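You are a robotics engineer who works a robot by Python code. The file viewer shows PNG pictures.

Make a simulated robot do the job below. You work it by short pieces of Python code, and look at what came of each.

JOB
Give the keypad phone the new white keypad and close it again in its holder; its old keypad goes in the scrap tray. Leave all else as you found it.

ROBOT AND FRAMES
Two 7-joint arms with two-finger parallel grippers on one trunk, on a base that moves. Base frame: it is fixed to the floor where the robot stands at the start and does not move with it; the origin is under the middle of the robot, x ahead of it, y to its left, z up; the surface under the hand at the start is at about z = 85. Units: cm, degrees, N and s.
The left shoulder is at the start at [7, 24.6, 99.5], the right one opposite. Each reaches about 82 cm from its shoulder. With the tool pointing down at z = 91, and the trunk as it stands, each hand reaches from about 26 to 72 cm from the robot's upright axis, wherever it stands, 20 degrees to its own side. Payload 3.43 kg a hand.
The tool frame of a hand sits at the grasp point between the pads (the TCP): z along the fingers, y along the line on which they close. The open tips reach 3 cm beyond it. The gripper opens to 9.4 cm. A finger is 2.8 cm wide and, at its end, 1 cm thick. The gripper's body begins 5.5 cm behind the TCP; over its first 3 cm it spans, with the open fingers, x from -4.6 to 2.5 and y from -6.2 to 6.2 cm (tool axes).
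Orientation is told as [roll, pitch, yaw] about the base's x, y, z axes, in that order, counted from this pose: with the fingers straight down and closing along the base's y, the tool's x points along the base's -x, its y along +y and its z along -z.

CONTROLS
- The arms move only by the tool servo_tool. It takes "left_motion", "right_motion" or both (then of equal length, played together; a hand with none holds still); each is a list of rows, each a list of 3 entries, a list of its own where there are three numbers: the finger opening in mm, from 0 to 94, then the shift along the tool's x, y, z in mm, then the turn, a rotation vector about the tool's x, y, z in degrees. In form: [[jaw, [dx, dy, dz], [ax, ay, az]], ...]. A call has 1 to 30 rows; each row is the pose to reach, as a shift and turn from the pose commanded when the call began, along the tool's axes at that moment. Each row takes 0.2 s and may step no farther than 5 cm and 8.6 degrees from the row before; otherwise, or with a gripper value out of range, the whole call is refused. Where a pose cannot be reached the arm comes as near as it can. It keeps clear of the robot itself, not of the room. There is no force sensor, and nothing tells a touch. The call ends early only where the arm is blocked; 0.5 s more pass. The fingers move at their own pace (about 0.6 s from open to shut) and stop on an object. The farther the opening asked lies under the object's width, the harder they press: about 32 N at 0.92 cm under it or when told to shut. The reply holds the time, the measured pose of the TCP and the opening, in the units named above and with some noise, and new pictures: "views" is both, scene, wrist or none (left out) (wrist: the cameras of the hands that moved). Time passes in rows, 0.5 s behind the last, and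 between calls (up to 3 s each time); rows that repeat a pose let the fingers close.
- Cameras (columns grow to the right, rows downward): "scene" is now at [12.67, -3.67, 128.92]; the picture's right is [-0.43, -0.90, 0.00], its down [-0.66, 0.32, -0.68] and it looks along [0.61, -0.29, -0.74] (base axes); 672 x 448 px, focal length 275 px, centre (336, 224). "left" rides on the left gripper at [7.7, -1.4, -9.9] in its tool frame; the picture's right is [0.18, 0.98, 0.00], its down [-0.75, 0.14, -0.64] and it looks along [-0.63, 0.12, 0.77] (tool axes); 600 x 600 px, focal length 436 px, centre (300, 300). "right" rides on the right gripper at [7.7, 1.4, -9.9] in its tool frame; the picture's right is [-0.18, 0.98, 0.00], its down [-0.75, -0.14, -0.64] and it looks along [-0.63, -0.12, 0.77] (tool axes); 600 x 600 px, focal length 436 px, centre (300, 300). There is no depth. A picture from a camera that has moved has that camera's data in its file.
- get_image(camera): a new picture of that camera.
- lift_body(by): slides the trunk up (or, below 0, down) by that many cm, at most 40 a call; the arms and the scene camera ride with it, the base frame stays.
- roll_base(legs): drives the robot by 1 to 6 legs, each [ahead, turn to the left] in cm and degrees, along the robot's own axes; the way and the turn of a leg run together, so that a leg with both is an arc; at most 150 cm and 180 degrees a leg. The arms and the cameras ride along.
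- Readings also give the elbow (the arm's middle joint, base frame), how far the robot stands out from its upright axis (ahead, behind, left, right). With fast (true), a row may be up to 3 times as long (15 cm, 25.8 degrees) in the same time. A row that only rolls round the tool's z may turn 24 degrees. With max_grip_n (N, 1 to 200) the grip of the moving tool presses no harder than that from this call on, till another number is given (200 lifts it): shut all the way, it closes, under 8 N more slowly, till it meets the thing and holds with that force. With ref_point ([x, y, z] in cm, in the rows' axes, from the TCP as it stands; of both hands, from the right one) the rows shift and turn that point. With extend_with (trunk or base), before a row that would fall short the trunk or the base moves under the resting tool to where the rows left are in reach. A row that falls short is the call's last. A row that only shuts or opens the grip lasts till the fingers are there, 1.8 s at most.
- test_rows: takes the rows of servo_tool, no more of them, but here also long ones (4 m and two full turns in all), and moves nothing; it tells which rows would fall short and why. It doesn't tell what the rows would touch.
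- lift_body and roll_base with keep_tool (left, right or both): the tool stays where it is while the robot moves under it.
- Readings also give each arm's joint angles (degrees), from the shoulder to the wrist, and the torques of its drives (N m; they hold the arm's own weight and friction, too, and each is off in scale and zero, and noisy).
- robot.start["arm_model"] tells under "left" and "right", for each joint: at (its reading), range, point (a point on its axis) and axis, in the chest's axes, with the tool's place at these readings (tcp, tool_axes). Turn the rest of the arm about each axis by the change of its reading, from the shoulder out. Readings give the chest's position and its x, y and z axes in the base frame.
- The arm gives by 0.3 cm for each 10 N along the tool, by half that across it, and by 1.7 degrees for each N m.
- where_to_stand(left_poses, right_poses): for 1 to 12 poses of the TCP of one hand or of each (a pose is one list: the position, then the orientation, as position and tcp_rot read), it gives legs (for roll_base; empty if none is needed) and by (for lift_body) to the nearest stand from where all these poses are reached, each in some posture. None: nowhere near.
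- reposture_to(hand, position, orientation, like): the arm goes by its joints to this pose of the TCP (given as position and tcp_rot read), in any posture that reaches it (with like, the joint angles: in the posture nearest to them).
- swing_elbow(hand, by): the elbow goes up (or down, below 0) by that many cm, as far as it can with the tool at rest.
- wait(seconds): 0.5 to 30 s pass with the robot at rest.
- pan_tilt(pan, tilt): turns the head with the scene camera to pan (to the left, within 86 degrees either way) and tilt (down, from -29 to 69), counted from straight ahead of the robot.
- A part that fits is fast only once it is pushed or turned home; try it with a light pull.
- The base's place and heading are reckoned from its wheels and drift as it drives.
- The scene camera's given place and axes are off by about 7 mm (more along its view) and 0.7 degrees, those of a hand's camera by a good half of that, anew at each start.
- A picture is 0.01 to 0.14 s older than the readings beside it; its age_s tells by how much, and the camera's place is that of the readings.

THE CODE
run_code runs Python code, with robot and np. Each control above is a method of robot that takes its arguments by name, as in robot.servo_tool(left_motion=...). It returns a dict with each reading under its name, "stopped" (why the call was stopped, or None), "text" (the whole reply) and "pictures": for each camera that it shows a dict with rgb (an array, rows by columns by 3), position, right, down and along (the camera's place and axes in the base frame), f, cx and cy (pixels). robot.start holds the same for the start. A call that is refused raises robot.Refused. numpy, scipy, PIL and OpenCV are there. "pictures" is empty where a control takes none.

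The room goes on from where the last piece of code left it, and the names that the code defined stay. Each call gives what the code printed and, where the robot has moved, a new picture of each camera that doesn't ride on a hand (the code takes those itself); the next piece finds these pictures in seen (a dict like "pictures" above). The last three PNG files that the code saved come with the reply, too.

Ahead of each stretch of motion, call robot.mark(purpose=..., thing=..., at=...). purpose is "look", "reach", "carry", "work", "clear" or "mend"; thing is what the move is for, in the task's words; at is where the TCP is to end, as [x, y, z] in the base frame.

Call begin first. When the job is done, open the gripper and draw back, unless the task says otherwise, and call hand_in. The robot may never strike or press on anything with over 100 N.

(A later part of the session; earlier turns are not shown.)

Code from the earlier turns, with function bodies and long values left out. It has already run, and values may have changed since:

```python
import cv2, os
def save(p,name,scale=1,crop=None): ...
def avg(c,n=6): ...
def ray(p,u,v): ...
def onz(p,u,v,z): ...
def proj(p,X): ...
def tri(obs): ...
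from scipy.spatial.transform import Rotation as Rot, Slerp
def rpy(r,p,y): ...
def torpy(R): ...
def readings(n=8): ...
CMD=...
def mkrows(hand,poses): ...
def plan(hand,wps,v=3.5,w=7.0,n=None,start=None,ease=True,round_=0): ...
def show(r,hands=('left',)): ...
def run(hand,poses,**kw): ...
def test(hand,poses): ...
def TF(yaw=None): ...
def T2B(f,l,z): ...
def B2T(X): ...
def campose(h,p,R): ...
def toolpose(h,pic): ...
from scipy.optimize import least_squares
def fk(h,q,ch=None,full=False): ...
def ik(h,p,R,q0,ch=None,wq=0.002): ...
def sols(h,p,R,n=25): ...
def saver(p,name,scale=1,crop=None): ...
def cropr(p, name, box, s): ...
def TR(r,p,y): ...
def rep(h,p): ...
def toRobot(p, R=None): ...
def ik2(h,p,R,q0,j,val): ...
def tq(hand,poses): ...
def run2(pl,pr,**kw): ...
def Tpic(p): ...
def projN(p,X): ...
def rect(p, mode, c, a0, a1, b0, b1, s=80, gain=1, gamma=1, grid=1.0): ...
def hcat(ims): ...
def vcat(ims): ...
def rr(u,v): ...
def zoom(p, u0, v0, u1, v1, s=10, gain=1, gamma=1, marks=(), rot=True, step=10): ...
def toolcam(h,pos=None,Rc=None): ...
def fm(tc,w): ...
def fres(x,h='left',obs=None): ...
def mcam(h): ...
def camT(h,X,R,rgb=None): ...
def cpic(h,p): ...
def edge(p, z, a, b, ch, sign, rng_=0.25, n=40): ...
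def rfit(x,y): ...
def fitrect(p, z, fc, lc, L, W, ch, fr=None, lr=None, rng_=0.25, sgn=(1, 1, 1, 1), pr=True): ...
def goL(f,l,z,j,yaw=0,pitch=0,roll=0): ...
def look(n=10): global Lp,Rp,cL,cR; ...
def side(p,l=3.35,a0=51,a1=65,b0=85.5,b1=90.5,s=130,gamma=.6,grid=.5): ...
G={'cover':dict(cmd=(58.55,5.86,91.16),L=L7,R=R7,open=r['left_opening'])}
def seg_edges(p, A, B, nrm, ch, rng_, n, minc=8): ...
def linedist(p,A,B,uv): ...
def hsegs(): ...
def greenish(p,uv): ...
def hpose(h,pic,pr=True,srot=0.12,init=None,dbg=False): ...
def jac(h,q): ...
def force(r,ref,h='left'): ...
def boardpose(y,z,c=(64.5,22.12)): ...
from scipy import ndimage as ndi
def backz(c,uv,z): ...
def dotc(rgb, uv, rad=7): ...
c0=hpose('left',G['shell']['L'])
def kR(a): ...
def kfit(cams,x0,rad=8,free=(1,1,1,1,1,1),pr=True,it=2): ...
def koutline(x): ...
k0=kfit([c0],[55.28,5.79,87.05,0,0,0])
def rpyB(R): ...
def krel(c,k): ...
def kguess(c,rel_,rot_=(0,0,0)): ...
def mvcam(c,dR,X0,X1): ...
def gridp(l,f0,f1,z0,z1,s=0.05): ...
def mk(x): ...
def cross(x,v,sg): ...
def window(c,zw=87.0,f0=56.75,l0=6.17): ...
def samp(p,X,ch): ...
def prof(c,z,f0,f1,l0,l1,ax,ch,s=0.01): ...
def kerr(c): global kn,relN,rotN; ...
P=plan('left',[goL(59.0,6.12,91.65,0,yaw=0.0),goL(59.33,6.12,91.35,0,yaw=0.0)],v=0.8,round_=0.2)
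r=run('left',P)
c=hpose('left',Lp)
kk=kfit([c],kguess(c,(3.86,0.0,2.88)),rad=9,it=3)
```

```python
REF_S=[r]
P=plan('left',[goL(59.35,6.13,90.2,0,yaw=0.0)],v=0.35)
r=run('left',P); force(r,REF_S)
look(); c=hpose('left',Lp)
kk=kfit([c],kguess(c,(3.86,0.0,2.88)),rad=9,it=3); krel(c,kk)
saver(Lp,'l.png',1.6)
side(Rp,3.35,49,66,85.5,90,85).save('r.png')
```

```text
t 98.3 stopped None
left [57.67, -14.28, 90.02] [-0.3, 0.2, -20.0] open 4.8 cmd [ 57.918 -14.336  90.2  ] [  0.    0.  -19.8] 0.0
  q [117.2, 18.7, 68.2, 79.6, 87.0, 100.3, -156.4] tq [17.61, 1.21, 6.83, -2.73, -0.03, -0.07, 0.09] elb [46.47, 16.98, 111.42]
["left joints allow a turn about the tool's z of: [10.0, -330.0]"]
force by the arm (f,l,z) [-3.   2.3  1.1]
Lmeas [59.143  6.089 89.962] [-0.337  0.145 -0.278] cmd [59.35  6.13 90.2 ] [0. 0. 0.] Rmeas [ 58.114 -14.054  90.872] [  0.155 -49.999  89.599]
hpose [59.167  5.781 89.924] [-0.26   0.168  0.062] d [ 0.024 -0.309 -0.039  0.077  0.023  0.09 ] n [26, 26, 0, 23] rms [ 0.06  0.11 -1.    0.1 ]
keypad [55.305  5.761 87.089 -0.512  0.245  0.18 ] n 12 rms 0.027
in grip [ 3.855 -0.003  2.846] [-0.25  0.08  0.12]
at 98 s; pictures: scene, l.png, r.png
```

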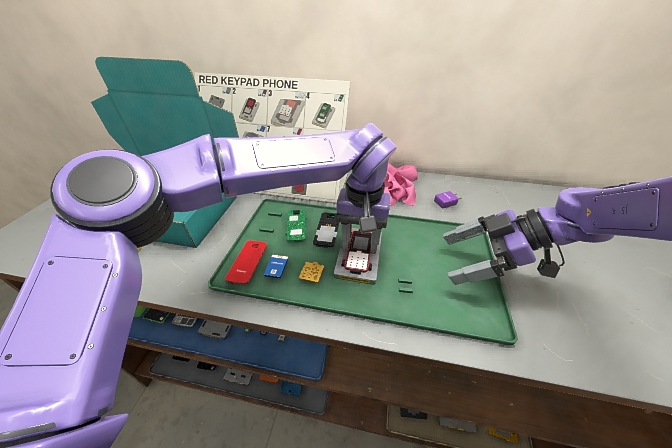

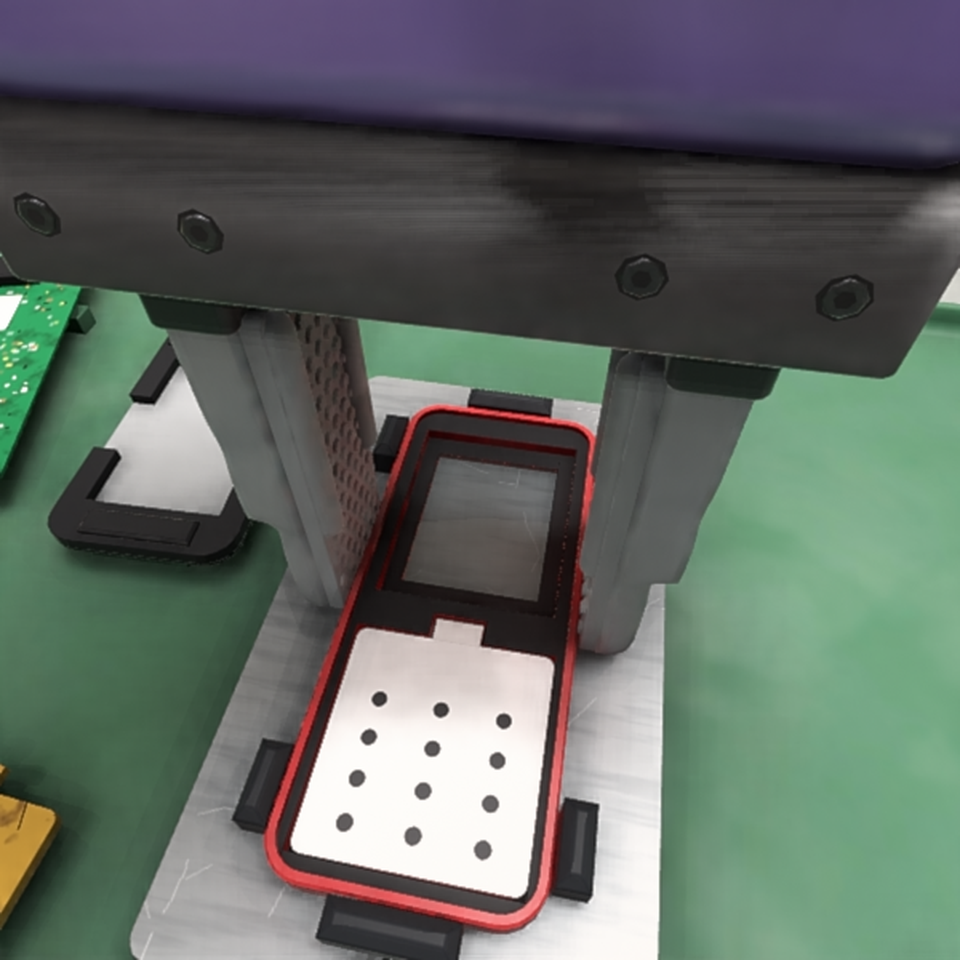

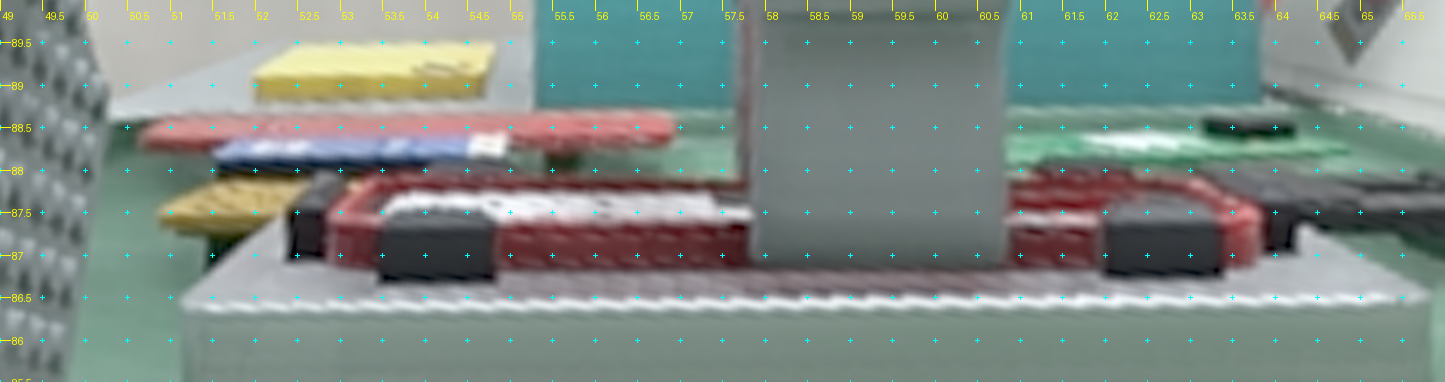

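```python
print({k:list(v.keys()) for k,v in G.items()})
robot.mark(purpose='clear',thing='front shell',at=list(T2B(59.35,6.13,90.2)))
r=run('left',[goL(59.35,6.13,90.2,57,yaw=0.0)])
look(); c=hpose('left',Lp); G['seated']=dict(L=Lp,R=Rp)
kk=kfit([c],kk,rad=9,it=3)
bp=boardpose(17,89.86,(64.55,22.08)); bT=B2T(bp[0]); print(bT)
robot.mark(purpose='reach',thing='circuit board',at=list(bp[0]))
P=plan('left',[goL(59.4,6.2,92.0,57,yaw=0.5),goL(61,9,93.2,50,yaw=4),goL(66.5,20,93.0,26,yaw=14),goL(bT[0],bT[1],92.2,23,yaw=17),goL(bT[0],bT[1],90.9,23,yaw=17)],v=3,round_=0.5)
print(len(P),tq('left',P))
r=run('left',P)
look()
saver(Lp,'l.png',1.6)
k='Lopen' if 'Lopen' in G['board'] else 'Lrest'
cO=cpic('left',G['board'][k]); print(cO['X'],torpy(cO['R']))
hcat([rect(cL,'top',86.35,17,27,58,71,70),rect(cO,'top',86.35,17,27,58,71,70)]).save('c.png')
```

```text
{'cover': ['cmd', 'L', 'R', 'open', 'rest', 'Lrest', 'Lopen'], 'batt': ['cmd', 'L', 'R', 'open', 'rest', 'Lopen', 'Ropen'], 'frame': ['cmd', 'L', 'R', 'open', 'rest', 'Lrest', 'Lopen'], 'board': ['cmd', 'L', 'R', 'open', 'Lrest', 'rest', 'Lopen'], 'shell': ['cmd', 'L', 'R'], 'old': ['rest', 'Lrest', 'Lopen', 'k', 'X'], 'shell2': ['cmd', 'L', 'R']}
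t 99.0 stopped None
left [57.65, -14.27, 90.0] [-0.3, 0.1, -20.0] open 5.7 cmd [ 57.918 -14.336  90.2  ] [  0.    0.  -19.8] 57
  q [117.2, 18.7, 68.1, 79.7, 86.9, 100.2, -156.4] tq [17.19, 1.56, 7.63, -2.91, 0.19, 0.12, 0.03] elb [46.47, 16.98, 111.42]
["left joints allow a turn about the tool's z of: [10.0, -330.0]"]
Lmeas [59.126  6.084 89.943] [-0.318  0.068 -0.33 ] cmd [59.35  6.13 90.2 ] [0. 0. 0.] Rmeas [ 58.081 -14.055  90.922] [  0.088 -49.994  89.66 ]
hpose [59.145  5.775 89.903] [-0.191  0.061  0.024] d [ 0.02  -0.309 -0.04   0.126 -0.007  0.104] n [26, 21, 0, 27] rms [ 0.12  0.11 -1.    0.11]
keypad [55.287  5.761 87.034 -0.2   -0.219  0.149] n 12 rms 0.021
[68.375 23.249 89.86 ]
10 every row is in reach
t 101.5 stopped None
left [72.08, -1.42, 90.79] [-0.4, 0.3, -2.9] open 2.28 cmd [72.208 -1.286 90.9  ] [ 0.   0.  -2.8] 23.0
  q [115.6, 26.0, 59.9, 58.6, 85.7, 105.9, -170.4] tq [19.29, -1.4, 6.53, -2.97, 0.12, 0.04, 0.07] elb [47.25, 20.89, 110.05]
["left joints allow a turn about the tool's z of: [0.0, -340.0]"]
Lmeas [68.329 23.16  90.902] [-0.394  0.293 16.99 ] cmd [68.375 23.249 90.9  ] [ 0.  0. 17.] Rmeas [ 57.962 -13.965  90.878] [  0.03  -49.971  89.661]
[68.129 23.289 89.543] [-0.273  0.009 16.704]
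at 101 s; pictures: scene, l.png, c.png
```

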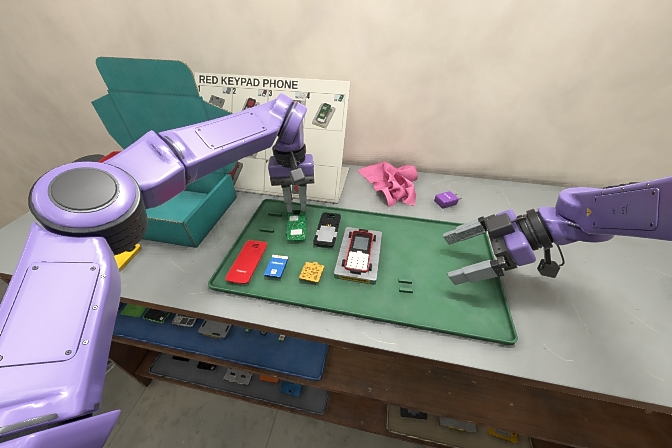

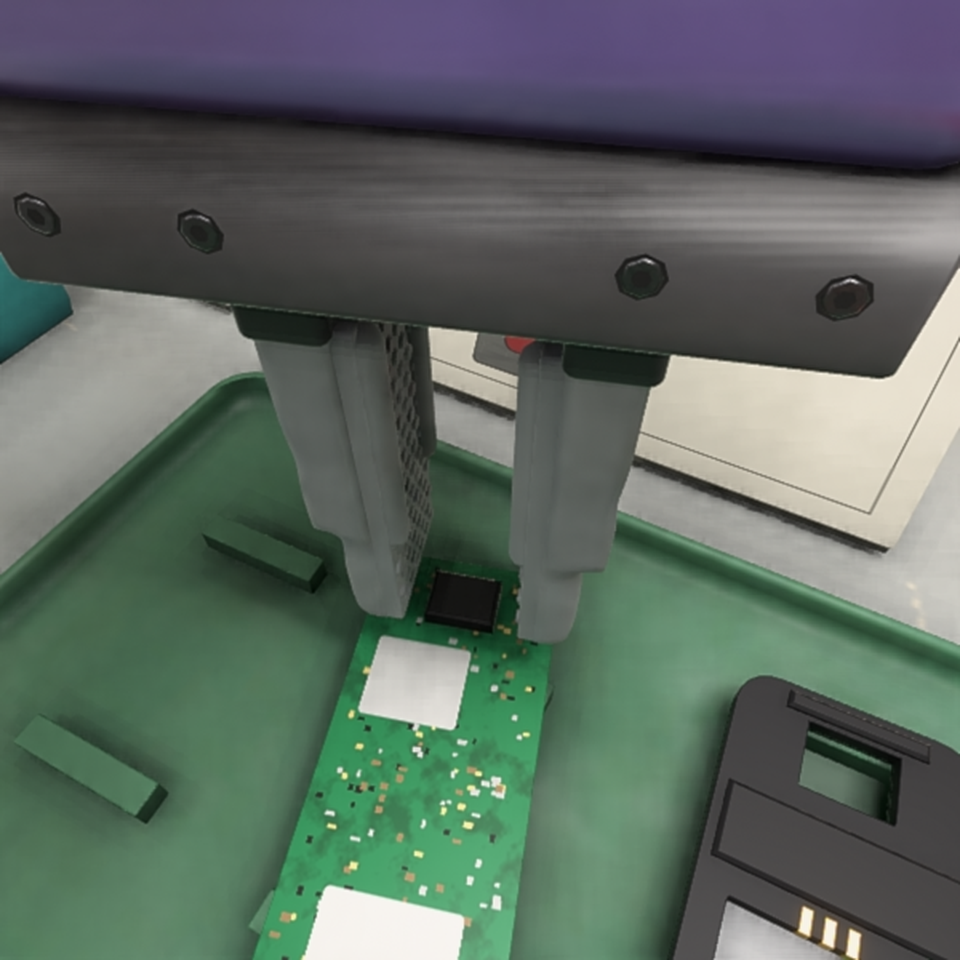

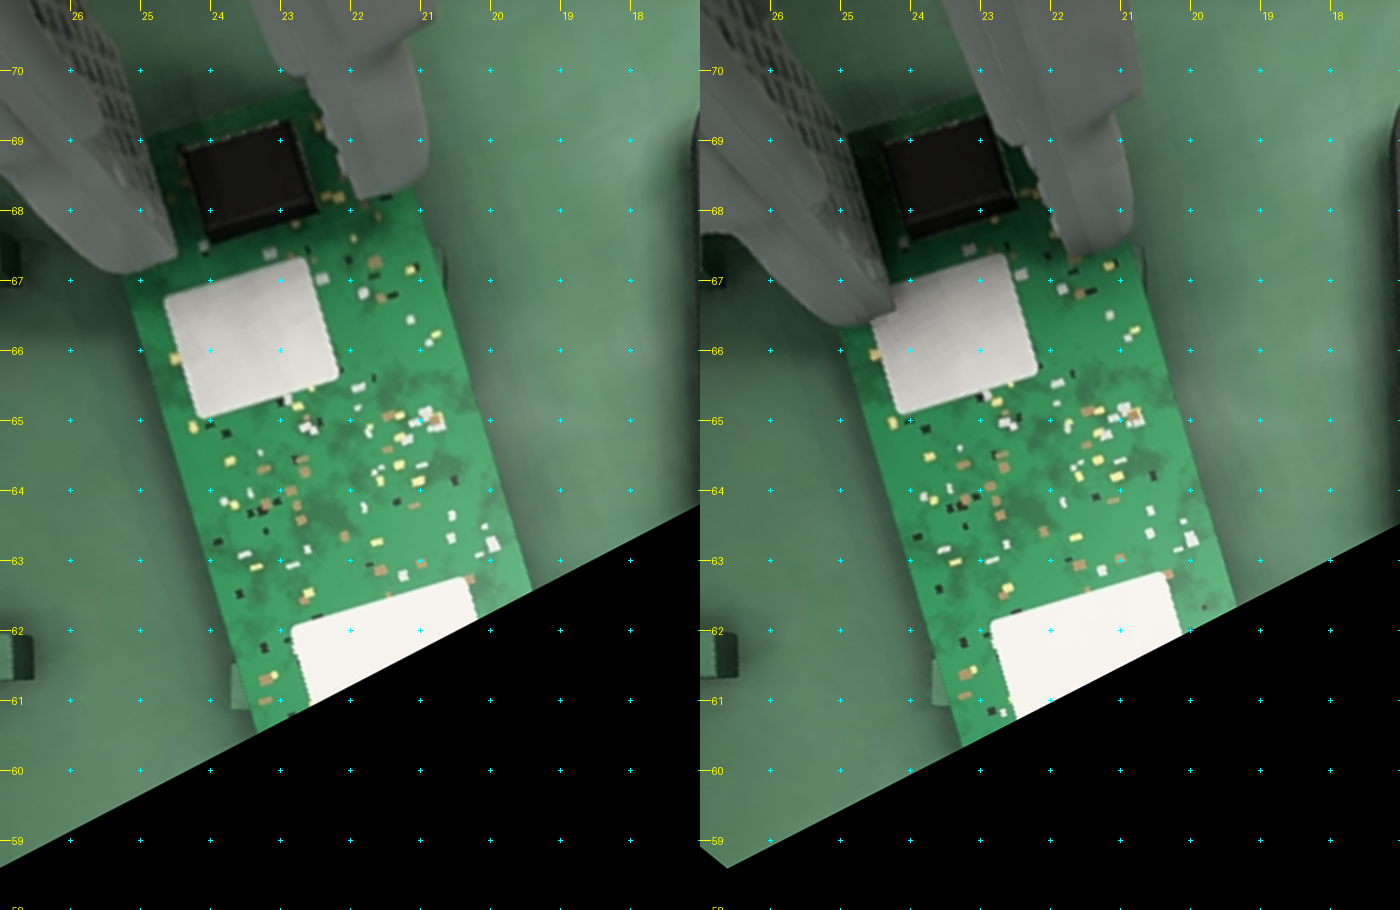

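```python
def bp_(rgb,s1,s2=6):
    g=np.log(np.asarray(rgb,np.float32).mean(-1)+12)
    return cv2.GaussianBlur(g,(0,0),s1)-cv2.GaussianBlur(g,(0,0),s2)
def s1_(c,g,X):
    uv=projN(c,X)-0.5; return ndi.map_coordinates(g,[uv[:,1],uv[:,0]],order=1,mode='nearest')
def gp(z,f0,f1,l0,l1,s=0.05):
    ff,ll=np.meshgrid(np.arange(f0,f1,s),np.arange(l0,l1,s)); return np.stack([ff,ll,np.full_like(ff,z)],-1).reshape(-1,3)
def vpose(ref,X,pic,X0,R0,srot=1.0,levels=((5,14),(2.5,8),(1.0,5)),pr=True):
    """hand pose in the frame in which ref's camera and the model points X are given"""
    mk=lambda x:camT('left',np.array(X0)+x[:3],Rot.from_rotvec(np.radians(x[3:6])).as_matrix()@R0,pic['rgb'])
    x=np.r_[np.zeros(6),1]
    for s1,s2 in levels:
        A=s1_(ref,bp_(ref['rgb'],s1,s2),X); B=bp_(pic['rgb'],s1,s2); sd=A.std()
        uv=projN(mk(x),X); ok=(uv.min(1)>8)&(uv.max(1)<592); w=np.sqrt(400/ok.sum())
        f=lambda x:np.r_[w*(s1_(mk(x),B,X[ok])*x[6]-A[ok])/sd*3,x[3:5]/srot,(x[6]-1)*3]
        def jac_(x):
            f0=f(x); return np.stack([(f(x+np.eye(7)[i]*h)-f0)/h for i,h in enumerate([.005]*3+[.02]*3+[.01])],1)
        s=least_squares(f,x,jac=jac_,loss='soft_l1',f_scale=w*1.5,x_scale=[.1]*3+[.5]*3+[.1],max_nfev=40); x=s.x
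    c=mk(x); cc=np.corrcoef(s1_(c,B,X[ok]),A[ok])[0,1]
    if pr: print('vpose',c['X'].round(3),torpy(c['R']).round(2),'corr %.2f'%cc)
    return c
rb=hpose('left',G['board']['L'])
XB=gp(87.25,55.5,60.6,4.1,7.4)
vO=vpose(rb,XB,G['board']['Lopen'],rb['X'],rb['R'])
vN=vpose(rb,XB,Lp,rb['X']+np.array([0.1,-0.15,1.3]),rb['R'])
hcat([rect(rb,'top',87.25,3,8.5,54,64,90),rect(vN,'top',87.25,3,8.5,54,64,90),rect(vO,'top',87.25,3,8.5,54,64,90)]).save('c.png')
```

```text
hpose [62.288  5.801 90.431] [-0.219 -0.075  0.128] d [-0.067 -0.194 -0.155  0.082  0.091  0.188] n [37, 33, 0, 14] rms [ 0.17  0.11 -1.    0.18]
vpose [62.271  5.794 90.332] [-0.01 -0.    0.29] corr 1.00
vpose [62.504  5.615 91.632] [-0.22  0.27  0.58] corr 0.99
at 101 s; pictures: c.png
```

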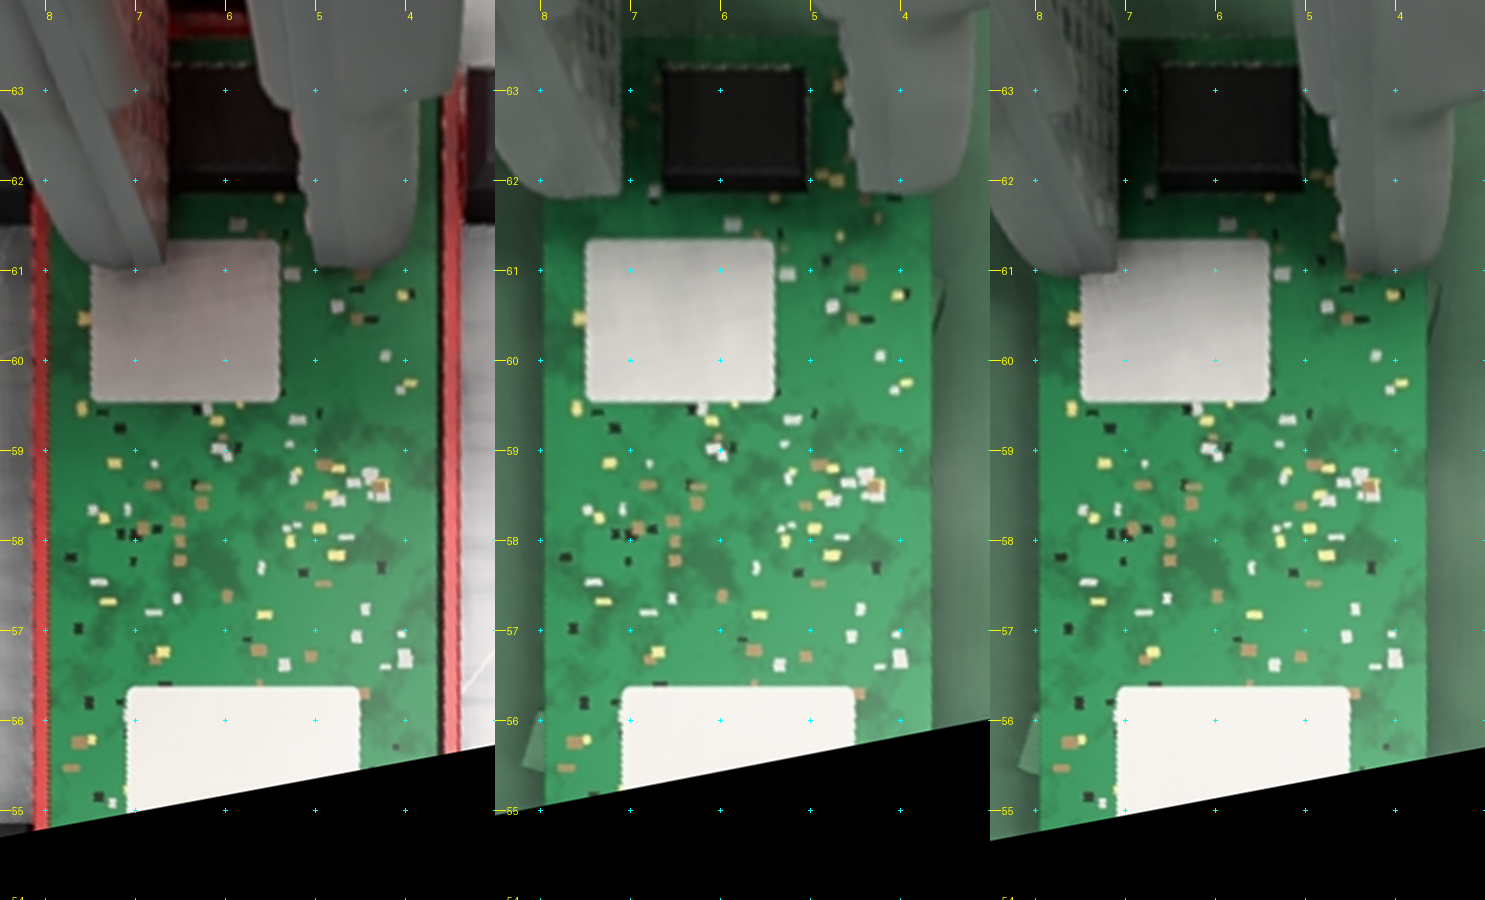

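```python
P=plan('left',[goL(68.375-0.18,23.249+0.08,89.78,23,yaw=16.7)],v=0.5)
print(len(P),tq('left',P))
r=run('left',P)
look()
vN=vpose(rb,XB,Lp,rb['X'],rb['R']); print(rb['X'])
saver(Lp,'l.png',1.6)
```

```text
4 every row is in reach
t 102.6 stopped None
left [71.89, -1.28, 89.66] [-0.2, 0.2, -3.4] open 2.28 cmd [72.066 -1.15  89.78 ] [ 0.   0.  -3.1] 23.0
  q [114.9, 27.5, 60.1, 61.1, 85.5, 104.0, -169.0] tq [18.99, -0.34, 6.63, -2.68, 0.16, 0.03, 0.11] elb [47.29, 21.73, 109.65]
["left joints allow a turn about the tool's z of: [0.0, -340.0]"]
Lmeas [68.197 23.271 89.647] [-0.313  0.275 16.432] cmd [68.195 23.329 89.78 ] [ 0.   0.  16.7] Rmeas [ 57.97  -13.984  90.872] [  0.037 -49.988  89.65 ]
vpose [62.216  5.867 90.381] [-0.3   0.29  0.06] corr 0.99
[62.288  5.801 90.431]
at 103 s; pictures: scene, l.png
```

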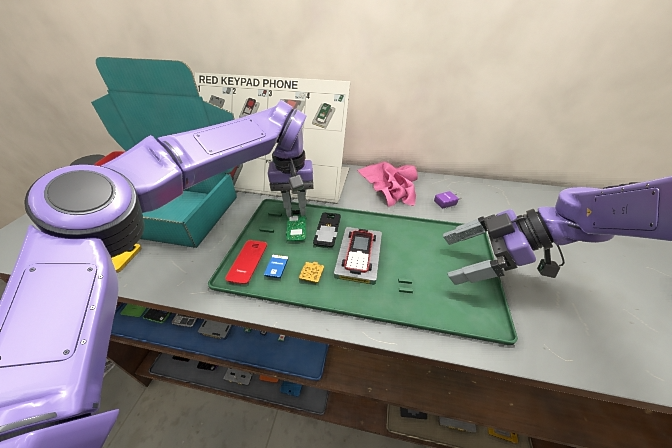

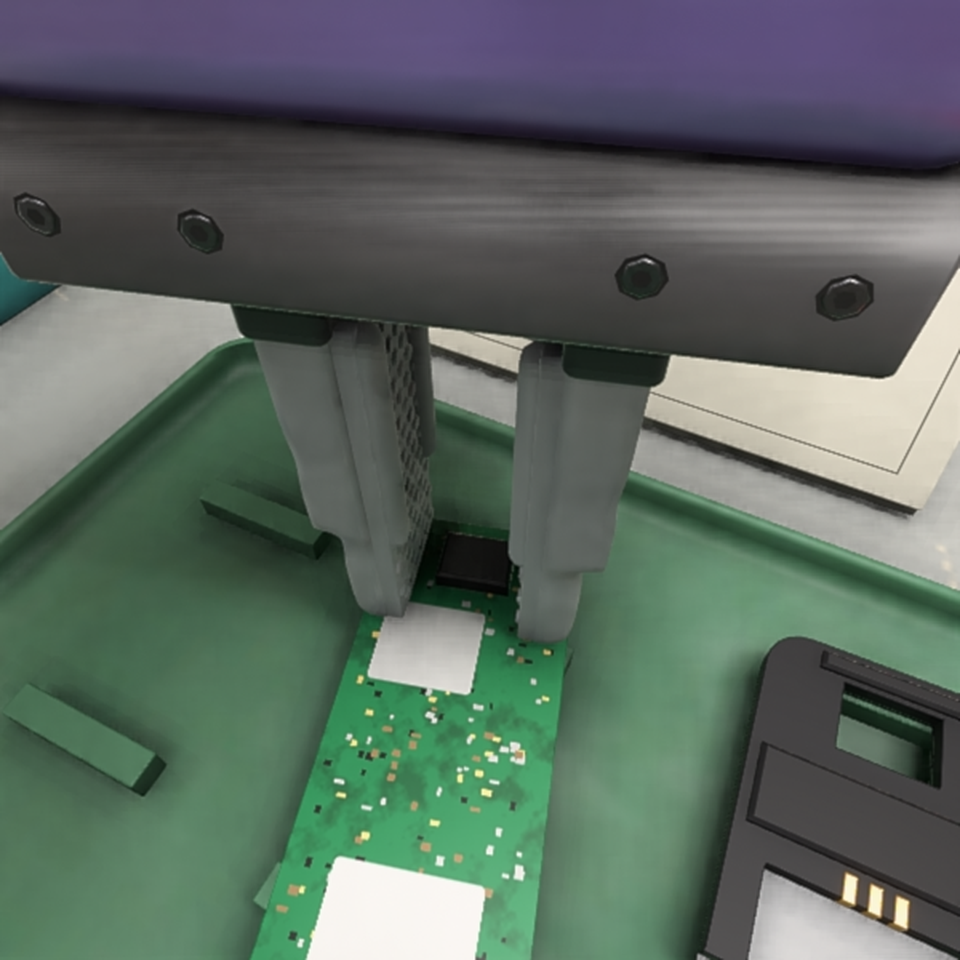

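```python
f,l,z=B2T(CMD['left'][0])
r=run('left',[goL(f,l,z,0,yaw=16.7)],max_grip_n=18)
look(); vG=vpose(rb,XB,Lp,rb['X'],rb['R'])
robot.mark(purpose='carry',thing='circuit board into the phone',at=list(T2B(62.42,6.15,90.7)))
P=plan('left',[goL(f-0.05,l-0.1,91.0,0,yaw=16.9)],v=0.6,n=2)
P+=plan('left',[goL(67,20.2,92.8,0,yaw=14.5),goL(63.2,9,93.2,0,yaw=2.5),goL(62.4,6.15,92.8,0,yaw=-0.15),goL(62.4,6.15,91.75,0,yaw=-0.15)],v=2.6,round_=0.5,start=list(P[-1]))
t=tq('left',P); print(len(P),t)
if t.startswith('every') and 1.4<r['left_opening']<1.6:
    r=run('left',P)
    look(); c=hpose('left',Lp); vG=vpose(rb,XB,Lp,rb['X'],rb['R'])
saver(Lp,'l.png',1.6)
side(Rp,3.35,49,66,85.5,90,85).save('r.png')
```

```text
t 103.6 stopped None
left [71.91, -1.27, 89.62] [-0.2, 0.2, -3.4] open 1.52 cmd [72.066 -1.15  89.78 ] [ 0.   0.  -3.1] 0
  q [114.8, 27.5, 60.0, 61.0, 85.5, 104.0, -169.1] tq [19.01, -1.53, 6.42, -3.01, 0.15, 0.14, 0.04] elb [47.25, 21.63, 109.56]
["left joints allow a turn about the tool's z of: [0.0, -340.0]"]
Lmeas [68.214 23.298 89.612] [-0.315  0.306 16.434] cmd [68.195 23.329 89.78 ] [ 0.   0.  16.7] Rmeas [ 57.956 -13.977  90.882] [  0.027 -49.986  89.662]
vpose [62.243  5.786 90.341] [0.01 0.07 1.15] corr 0.99
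12 every row is in reach
t 106.6 stopped None
left [60.48, -15.21, 91.39] [-0.1, 0.1, -20.2] open 1.52 cmd [ 60.794 -15.351  91.75 ] [  0.     0.   -19.95] 0.0
  q [116.8, 14.3, 67.2, 69.4, 87.4, 103.5, -163.8] tq [17.92, 1.65, 6.99, -3.4, 0.14, 0.06, 0.04] elb [46.17, 14.95, 111.67]
["left joints allow a turn about the tool's z of: [0.0, -340.0]"]
Lmeas [61.984  6.113 91.529] [-0.106  0.068 -0.45 ] cmd [62.4   6.15 91.75] [ 0.    0.   -0.15] Rmeas [ 57.959 -13.987  90.881] [  0.028 -49.983  89.662]
hpose [62.101  5.829 91.359] [-0.063  0.095 -0.101] d [ 0.117 -0.284 -0.17   0.043  0.026  0.099] n [36, 34, 0, 15] rms [ 0.14  0.08 -1.    0.12]
vpose [62.246  5.786 90.336] [0.01 0.14 1.1 ] corr 1.00
at 107 s; pictures: scene, l.png, r.png
```

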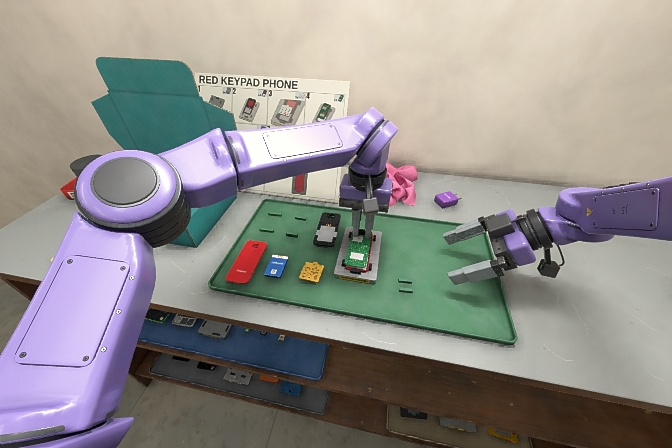

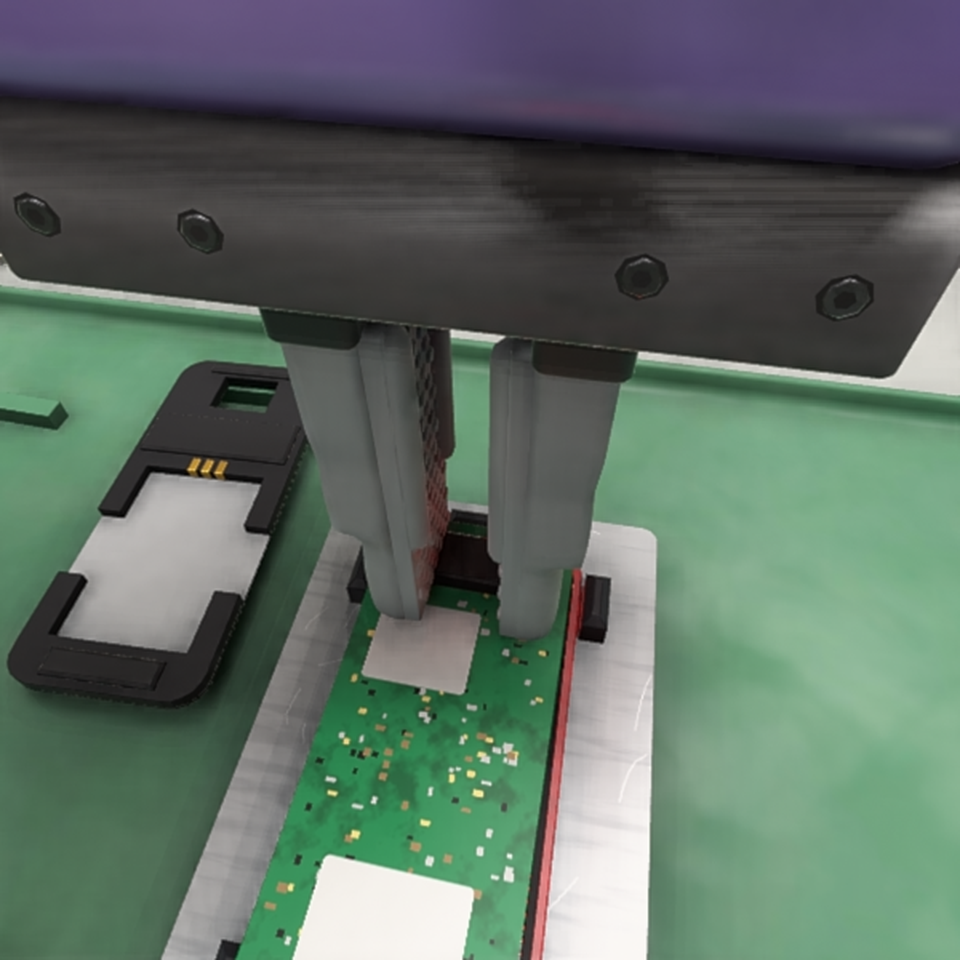

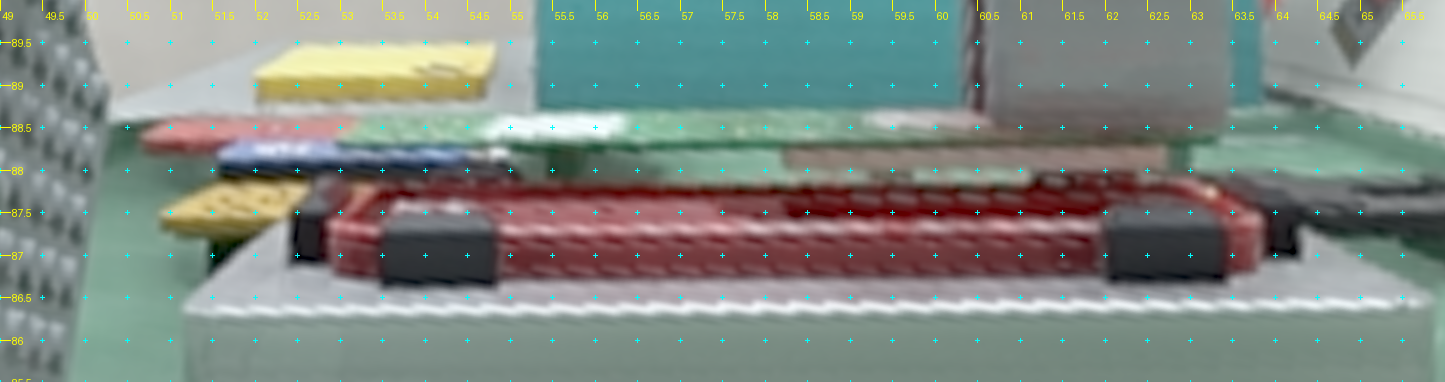

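```python
cs=hpose('left',G['seated']['L'])
red=(1,-1,0); grn=(-1,1,0)
for nm,cc in (('seated',cs),('orig',c0)):
    print(nm)
    for f in (55.3,56.5,60.5,62):
        print(f,'inner L %.3f R %.3f'%(cross(*prof(cc,87.3,f-.3,f+.3,7.7,8.05,'l',(1,0,0)),1) if f<57 else -1,cross(*prof(cc,87.3,f-.3,f+.3,3.4,3.75,'l',red),-1)),'outer L %.3f'%cross(*prof(cc,87.3,f-.3,f+.3,8.0,8.35,'l',red),-1))
    print('near inner %.3f far outer %.3f'%(cross(*prof(cc,87.3,52.8,53.1,5,6.5,'f',red),-1),cross(*prof(cc,87.3,63.8,64.2,5,6.5,'f',red),-1)))
for f in (56.5,58,60):
    print('board in rb',f,'L %.3f R %.3f'%(cross(*prof(rb,87.25,f-.3,f+.3,7.75,8.1,'l',(0,1,0)),-1),cross(*prof(rb,87.25,f-.3,f+.3,3.5,3.85,'l',(0,1,0)),1)),'shell R inner %.3f outer L %.3f'%(cross(*prof(rb,87.3,f-.3,f+.3,3.4,3.7,'l',(1,0,0)),-1),cross(*prof(rb,87.3,f-.3,f+.3,8.0,8.35,'l',red),-1)))
hcat([rect(cs,'top',87.3,3,8.5,52.3,64.5,100,gamma=.6,grid=.5),rect(rb,'top',87.28,3,8.5,52.3,64.5,100,gamma=.6,grid=.5)]).save('c.png')
```

```text
hpose [59.145  5.775 89.903] [-0.191  0.061  0.024] d [ 0.02  -0.309 -0.04   0.126 -0.007  0.104] n [26, 21, 0, 27] rms [ 0.12  0.11 -1.    0.11]
seated
55.3 inner L 7.977 R 3.598 outer L 8.146
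56.5 inner L 7.975 R 3.596 outer L 8.145
60.5 inner L -1.000 R 3.588 outer L 8.130
62 inner L -1.000 R 3.588 outer L 8.146
near inner 52.883 far outer 63.863
orig
55.3 inner L 7.949 R 3.570 outer L 8.120
56.5 inner L 7.948 R 3.567 outer L 8.116
60.5 inner L -1.000 R 3.577 outer L 8.104
62 inner L -1.000 R 3.567 outer L 8.128
near inner 52.898 far outer 63.867
board in rb 56.5 L 7.932 R 3.643 shell R inner 3.568 outer L 8.112
board in rb 58 L 7.935 R 3.644 shell R inner 3.570 outer L 8.116
board in rb 60 L 7.929 R 3.646 shell R inner 3.573 outer L 8.121
at 107 s; pictures: c.png
```

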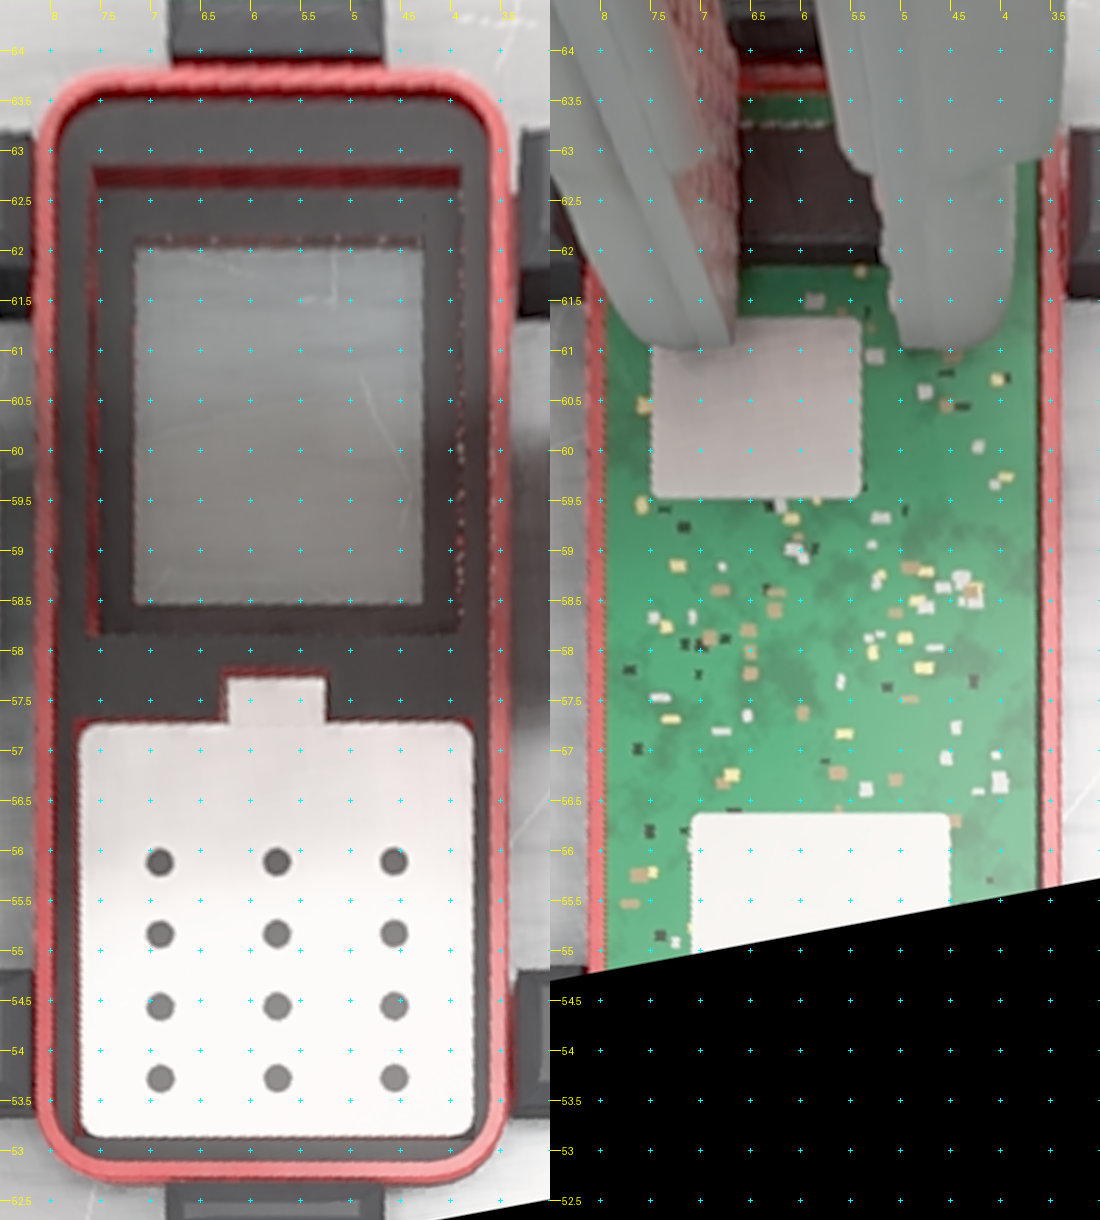

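```python
def perr(vG,c,pts):
    # error of the held part's points (goal minus actual), part points given in H at its seat
    out=[]
    for p in pts:
        q=c['X']+c['R']@(vG['R'].T@(np.array(p)-vG['X'])); out.append(np.array(p)-q)
    out=np.array(out); print('to go',out.round(3).tolist()); return out
BP=[(53.1,5.79,87.25),(63.5,5.79,87.25)]
P=plan('left',[goL(62.53,6.11,91.17,0,yaw=1.05)],v=0.3,w=0.7)
r=run('left',P); REF_B=[r]
look(16); c=hpose('left',Lp); vG=vpose(rb,XB,Lp,vG['X'],vG['R']); perr(vG,c,BP)
saver(Lp,'l.png',1.6)
side(Rp,3.35,49,66,85.5,90,85).save('r.png')
```

```text
t 107.7 stopped None
left [60.72, -15.47, 90.78] [-0.1, 0.0, -19.1] open 1.52 cmd [ 60.903 -15.433  91.17 ] [  0.     0.   -18.75] 0.0
  q [116.2, 14.0, 67.1, 69.0, 87.3, 103.0, -162.6] tq [18.24, 1.79, 6.99, -2.7, 0.09, 0.03, 0.12] elb [46.34, 14.85, 111.03]
["left joints allow a turn about the tool's z of: [10.0, -330.0]"]
Lmeas [62.211  6.059 91.001] [-0.127  0.049  0.574] cmd [62.53  6.11 91.17] [0.   0.   1.05] Rmeas [ 57.965 -13.974  90.872] [  0.037 -49.988  89.654]
hpose [62.299  5.734 90.817] [-0.067  0.106  0.966] d [ 0.088 -0.326 -0.184  0.059  0.057  0.142] n [37, 33, 0, 13] rms [ 0.2   0.09 -1.    0.16]
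vpose [62.247  5.786 90.335] [0.   0.17 1.08] corr 1.00
to go [[-0.055, 0.037, -0.472], [-0.054, 0.059, -0.484]]
at 108 s; pictures: scene, l.png, r.png
```

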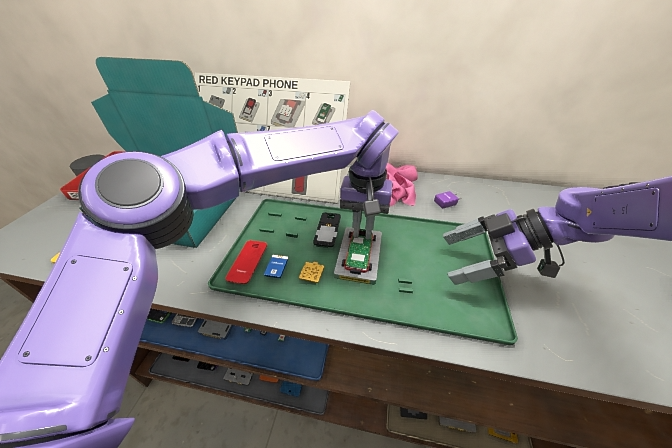

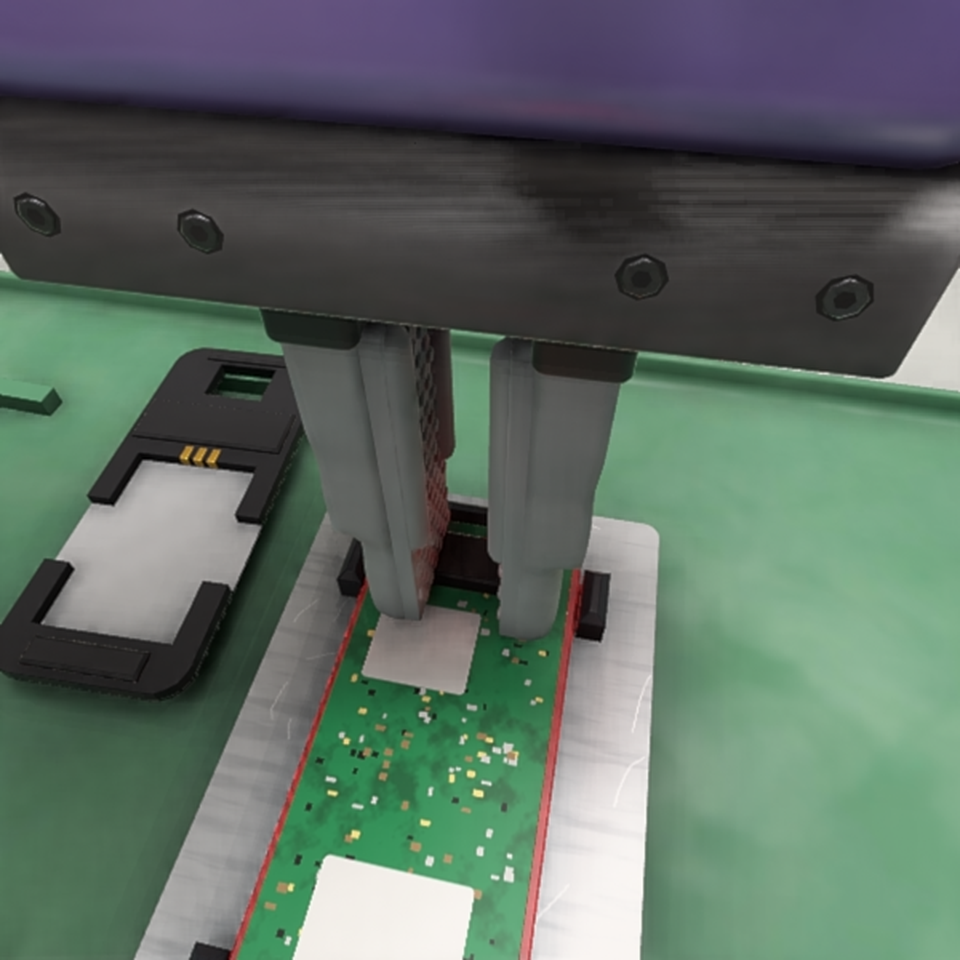

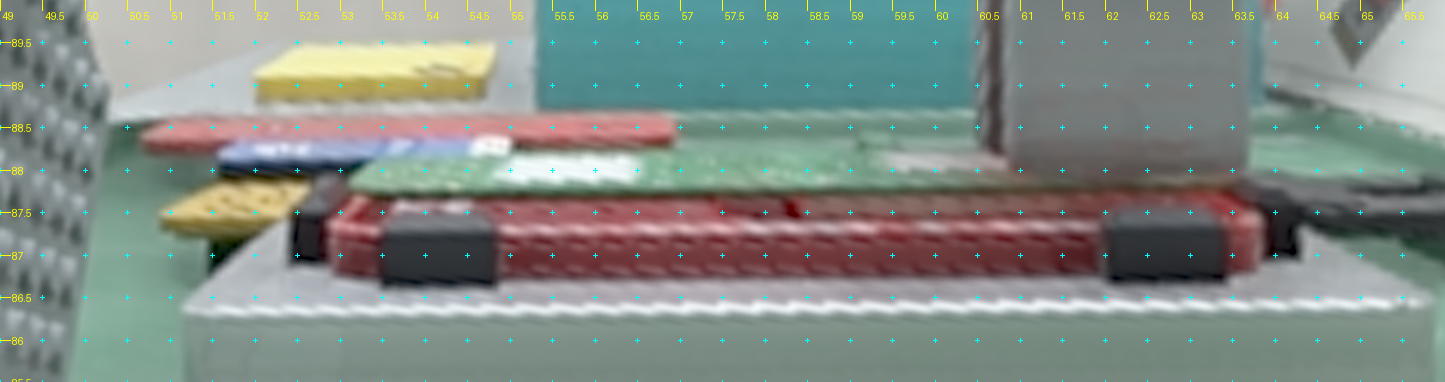

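```python
P=[goL(62.47,6.16,91.08,0,yaw=1.12),goL(62.47,6.16,90.97,0,yaw=1.12),goL(62.47,6.155,90.82,0,yaw=1.12),goL(62.47,6.15,90.7,0,yaw=1.12),goL(62.47,6.15,90.66,0,yaw=1.12)]
r=run('left',P); force(r,REF_B)
look(16); c=hpose('left',Lp); vG=vpose(rb,XB,Lp,vG['X'],vG['R']); perr(vG,c,BP)
saver(Lp,'l.png',1.6)
side(Rp,3.35,49,66,85.5,90,85).save('r.png')
```

```text
t 109.1 stopped None
left [60.58, -15.41, 90.43] [-0.1, 0.0, -19.1] open 1.52 cmd [ 60.86  -15.375  90.66 ] [  0.     0.   -18.68] 0
  q [115.8, 14.4, 67.1, 69.7, 87.2, 102.4, -162.0] tq [18.11, 1.12, 7.0, -3.28, 0.16, 0.13, 0.02] elb [46.11, 14.93, 110.9]
["left joints allow a turn about the tool's z of: [10.0, -330.0]"]
force by the arm (f,l,z) [ 4.2 -2.8 -1.3]
Lmeas [62.129  6.117 90.457] [0.022 0.105 0.678] cmd [62.47  6.15 90.66] [0.   0.   1.12] Rmeas [ 57.956 -13.977  90.872] [  0.033 -49.99   89.659]
hpose [62.247  5.82  90.351] [0.064 0.151 1.007] d [ 0.118 -0.297 -0.106  0.042  0.047  0.079] n [37, 33, 0, 14] rms [ 0.16  0.09 -1.    0.11]
vpose [62.248  5.785 90.333] [0.05 0.18 1.04] corr 1.00
to go [[-0.001, -0.042, -0.013], [-0.0, -0.036, -0.019]]
at 109 s; pictures: scene, l.png, r.png
```

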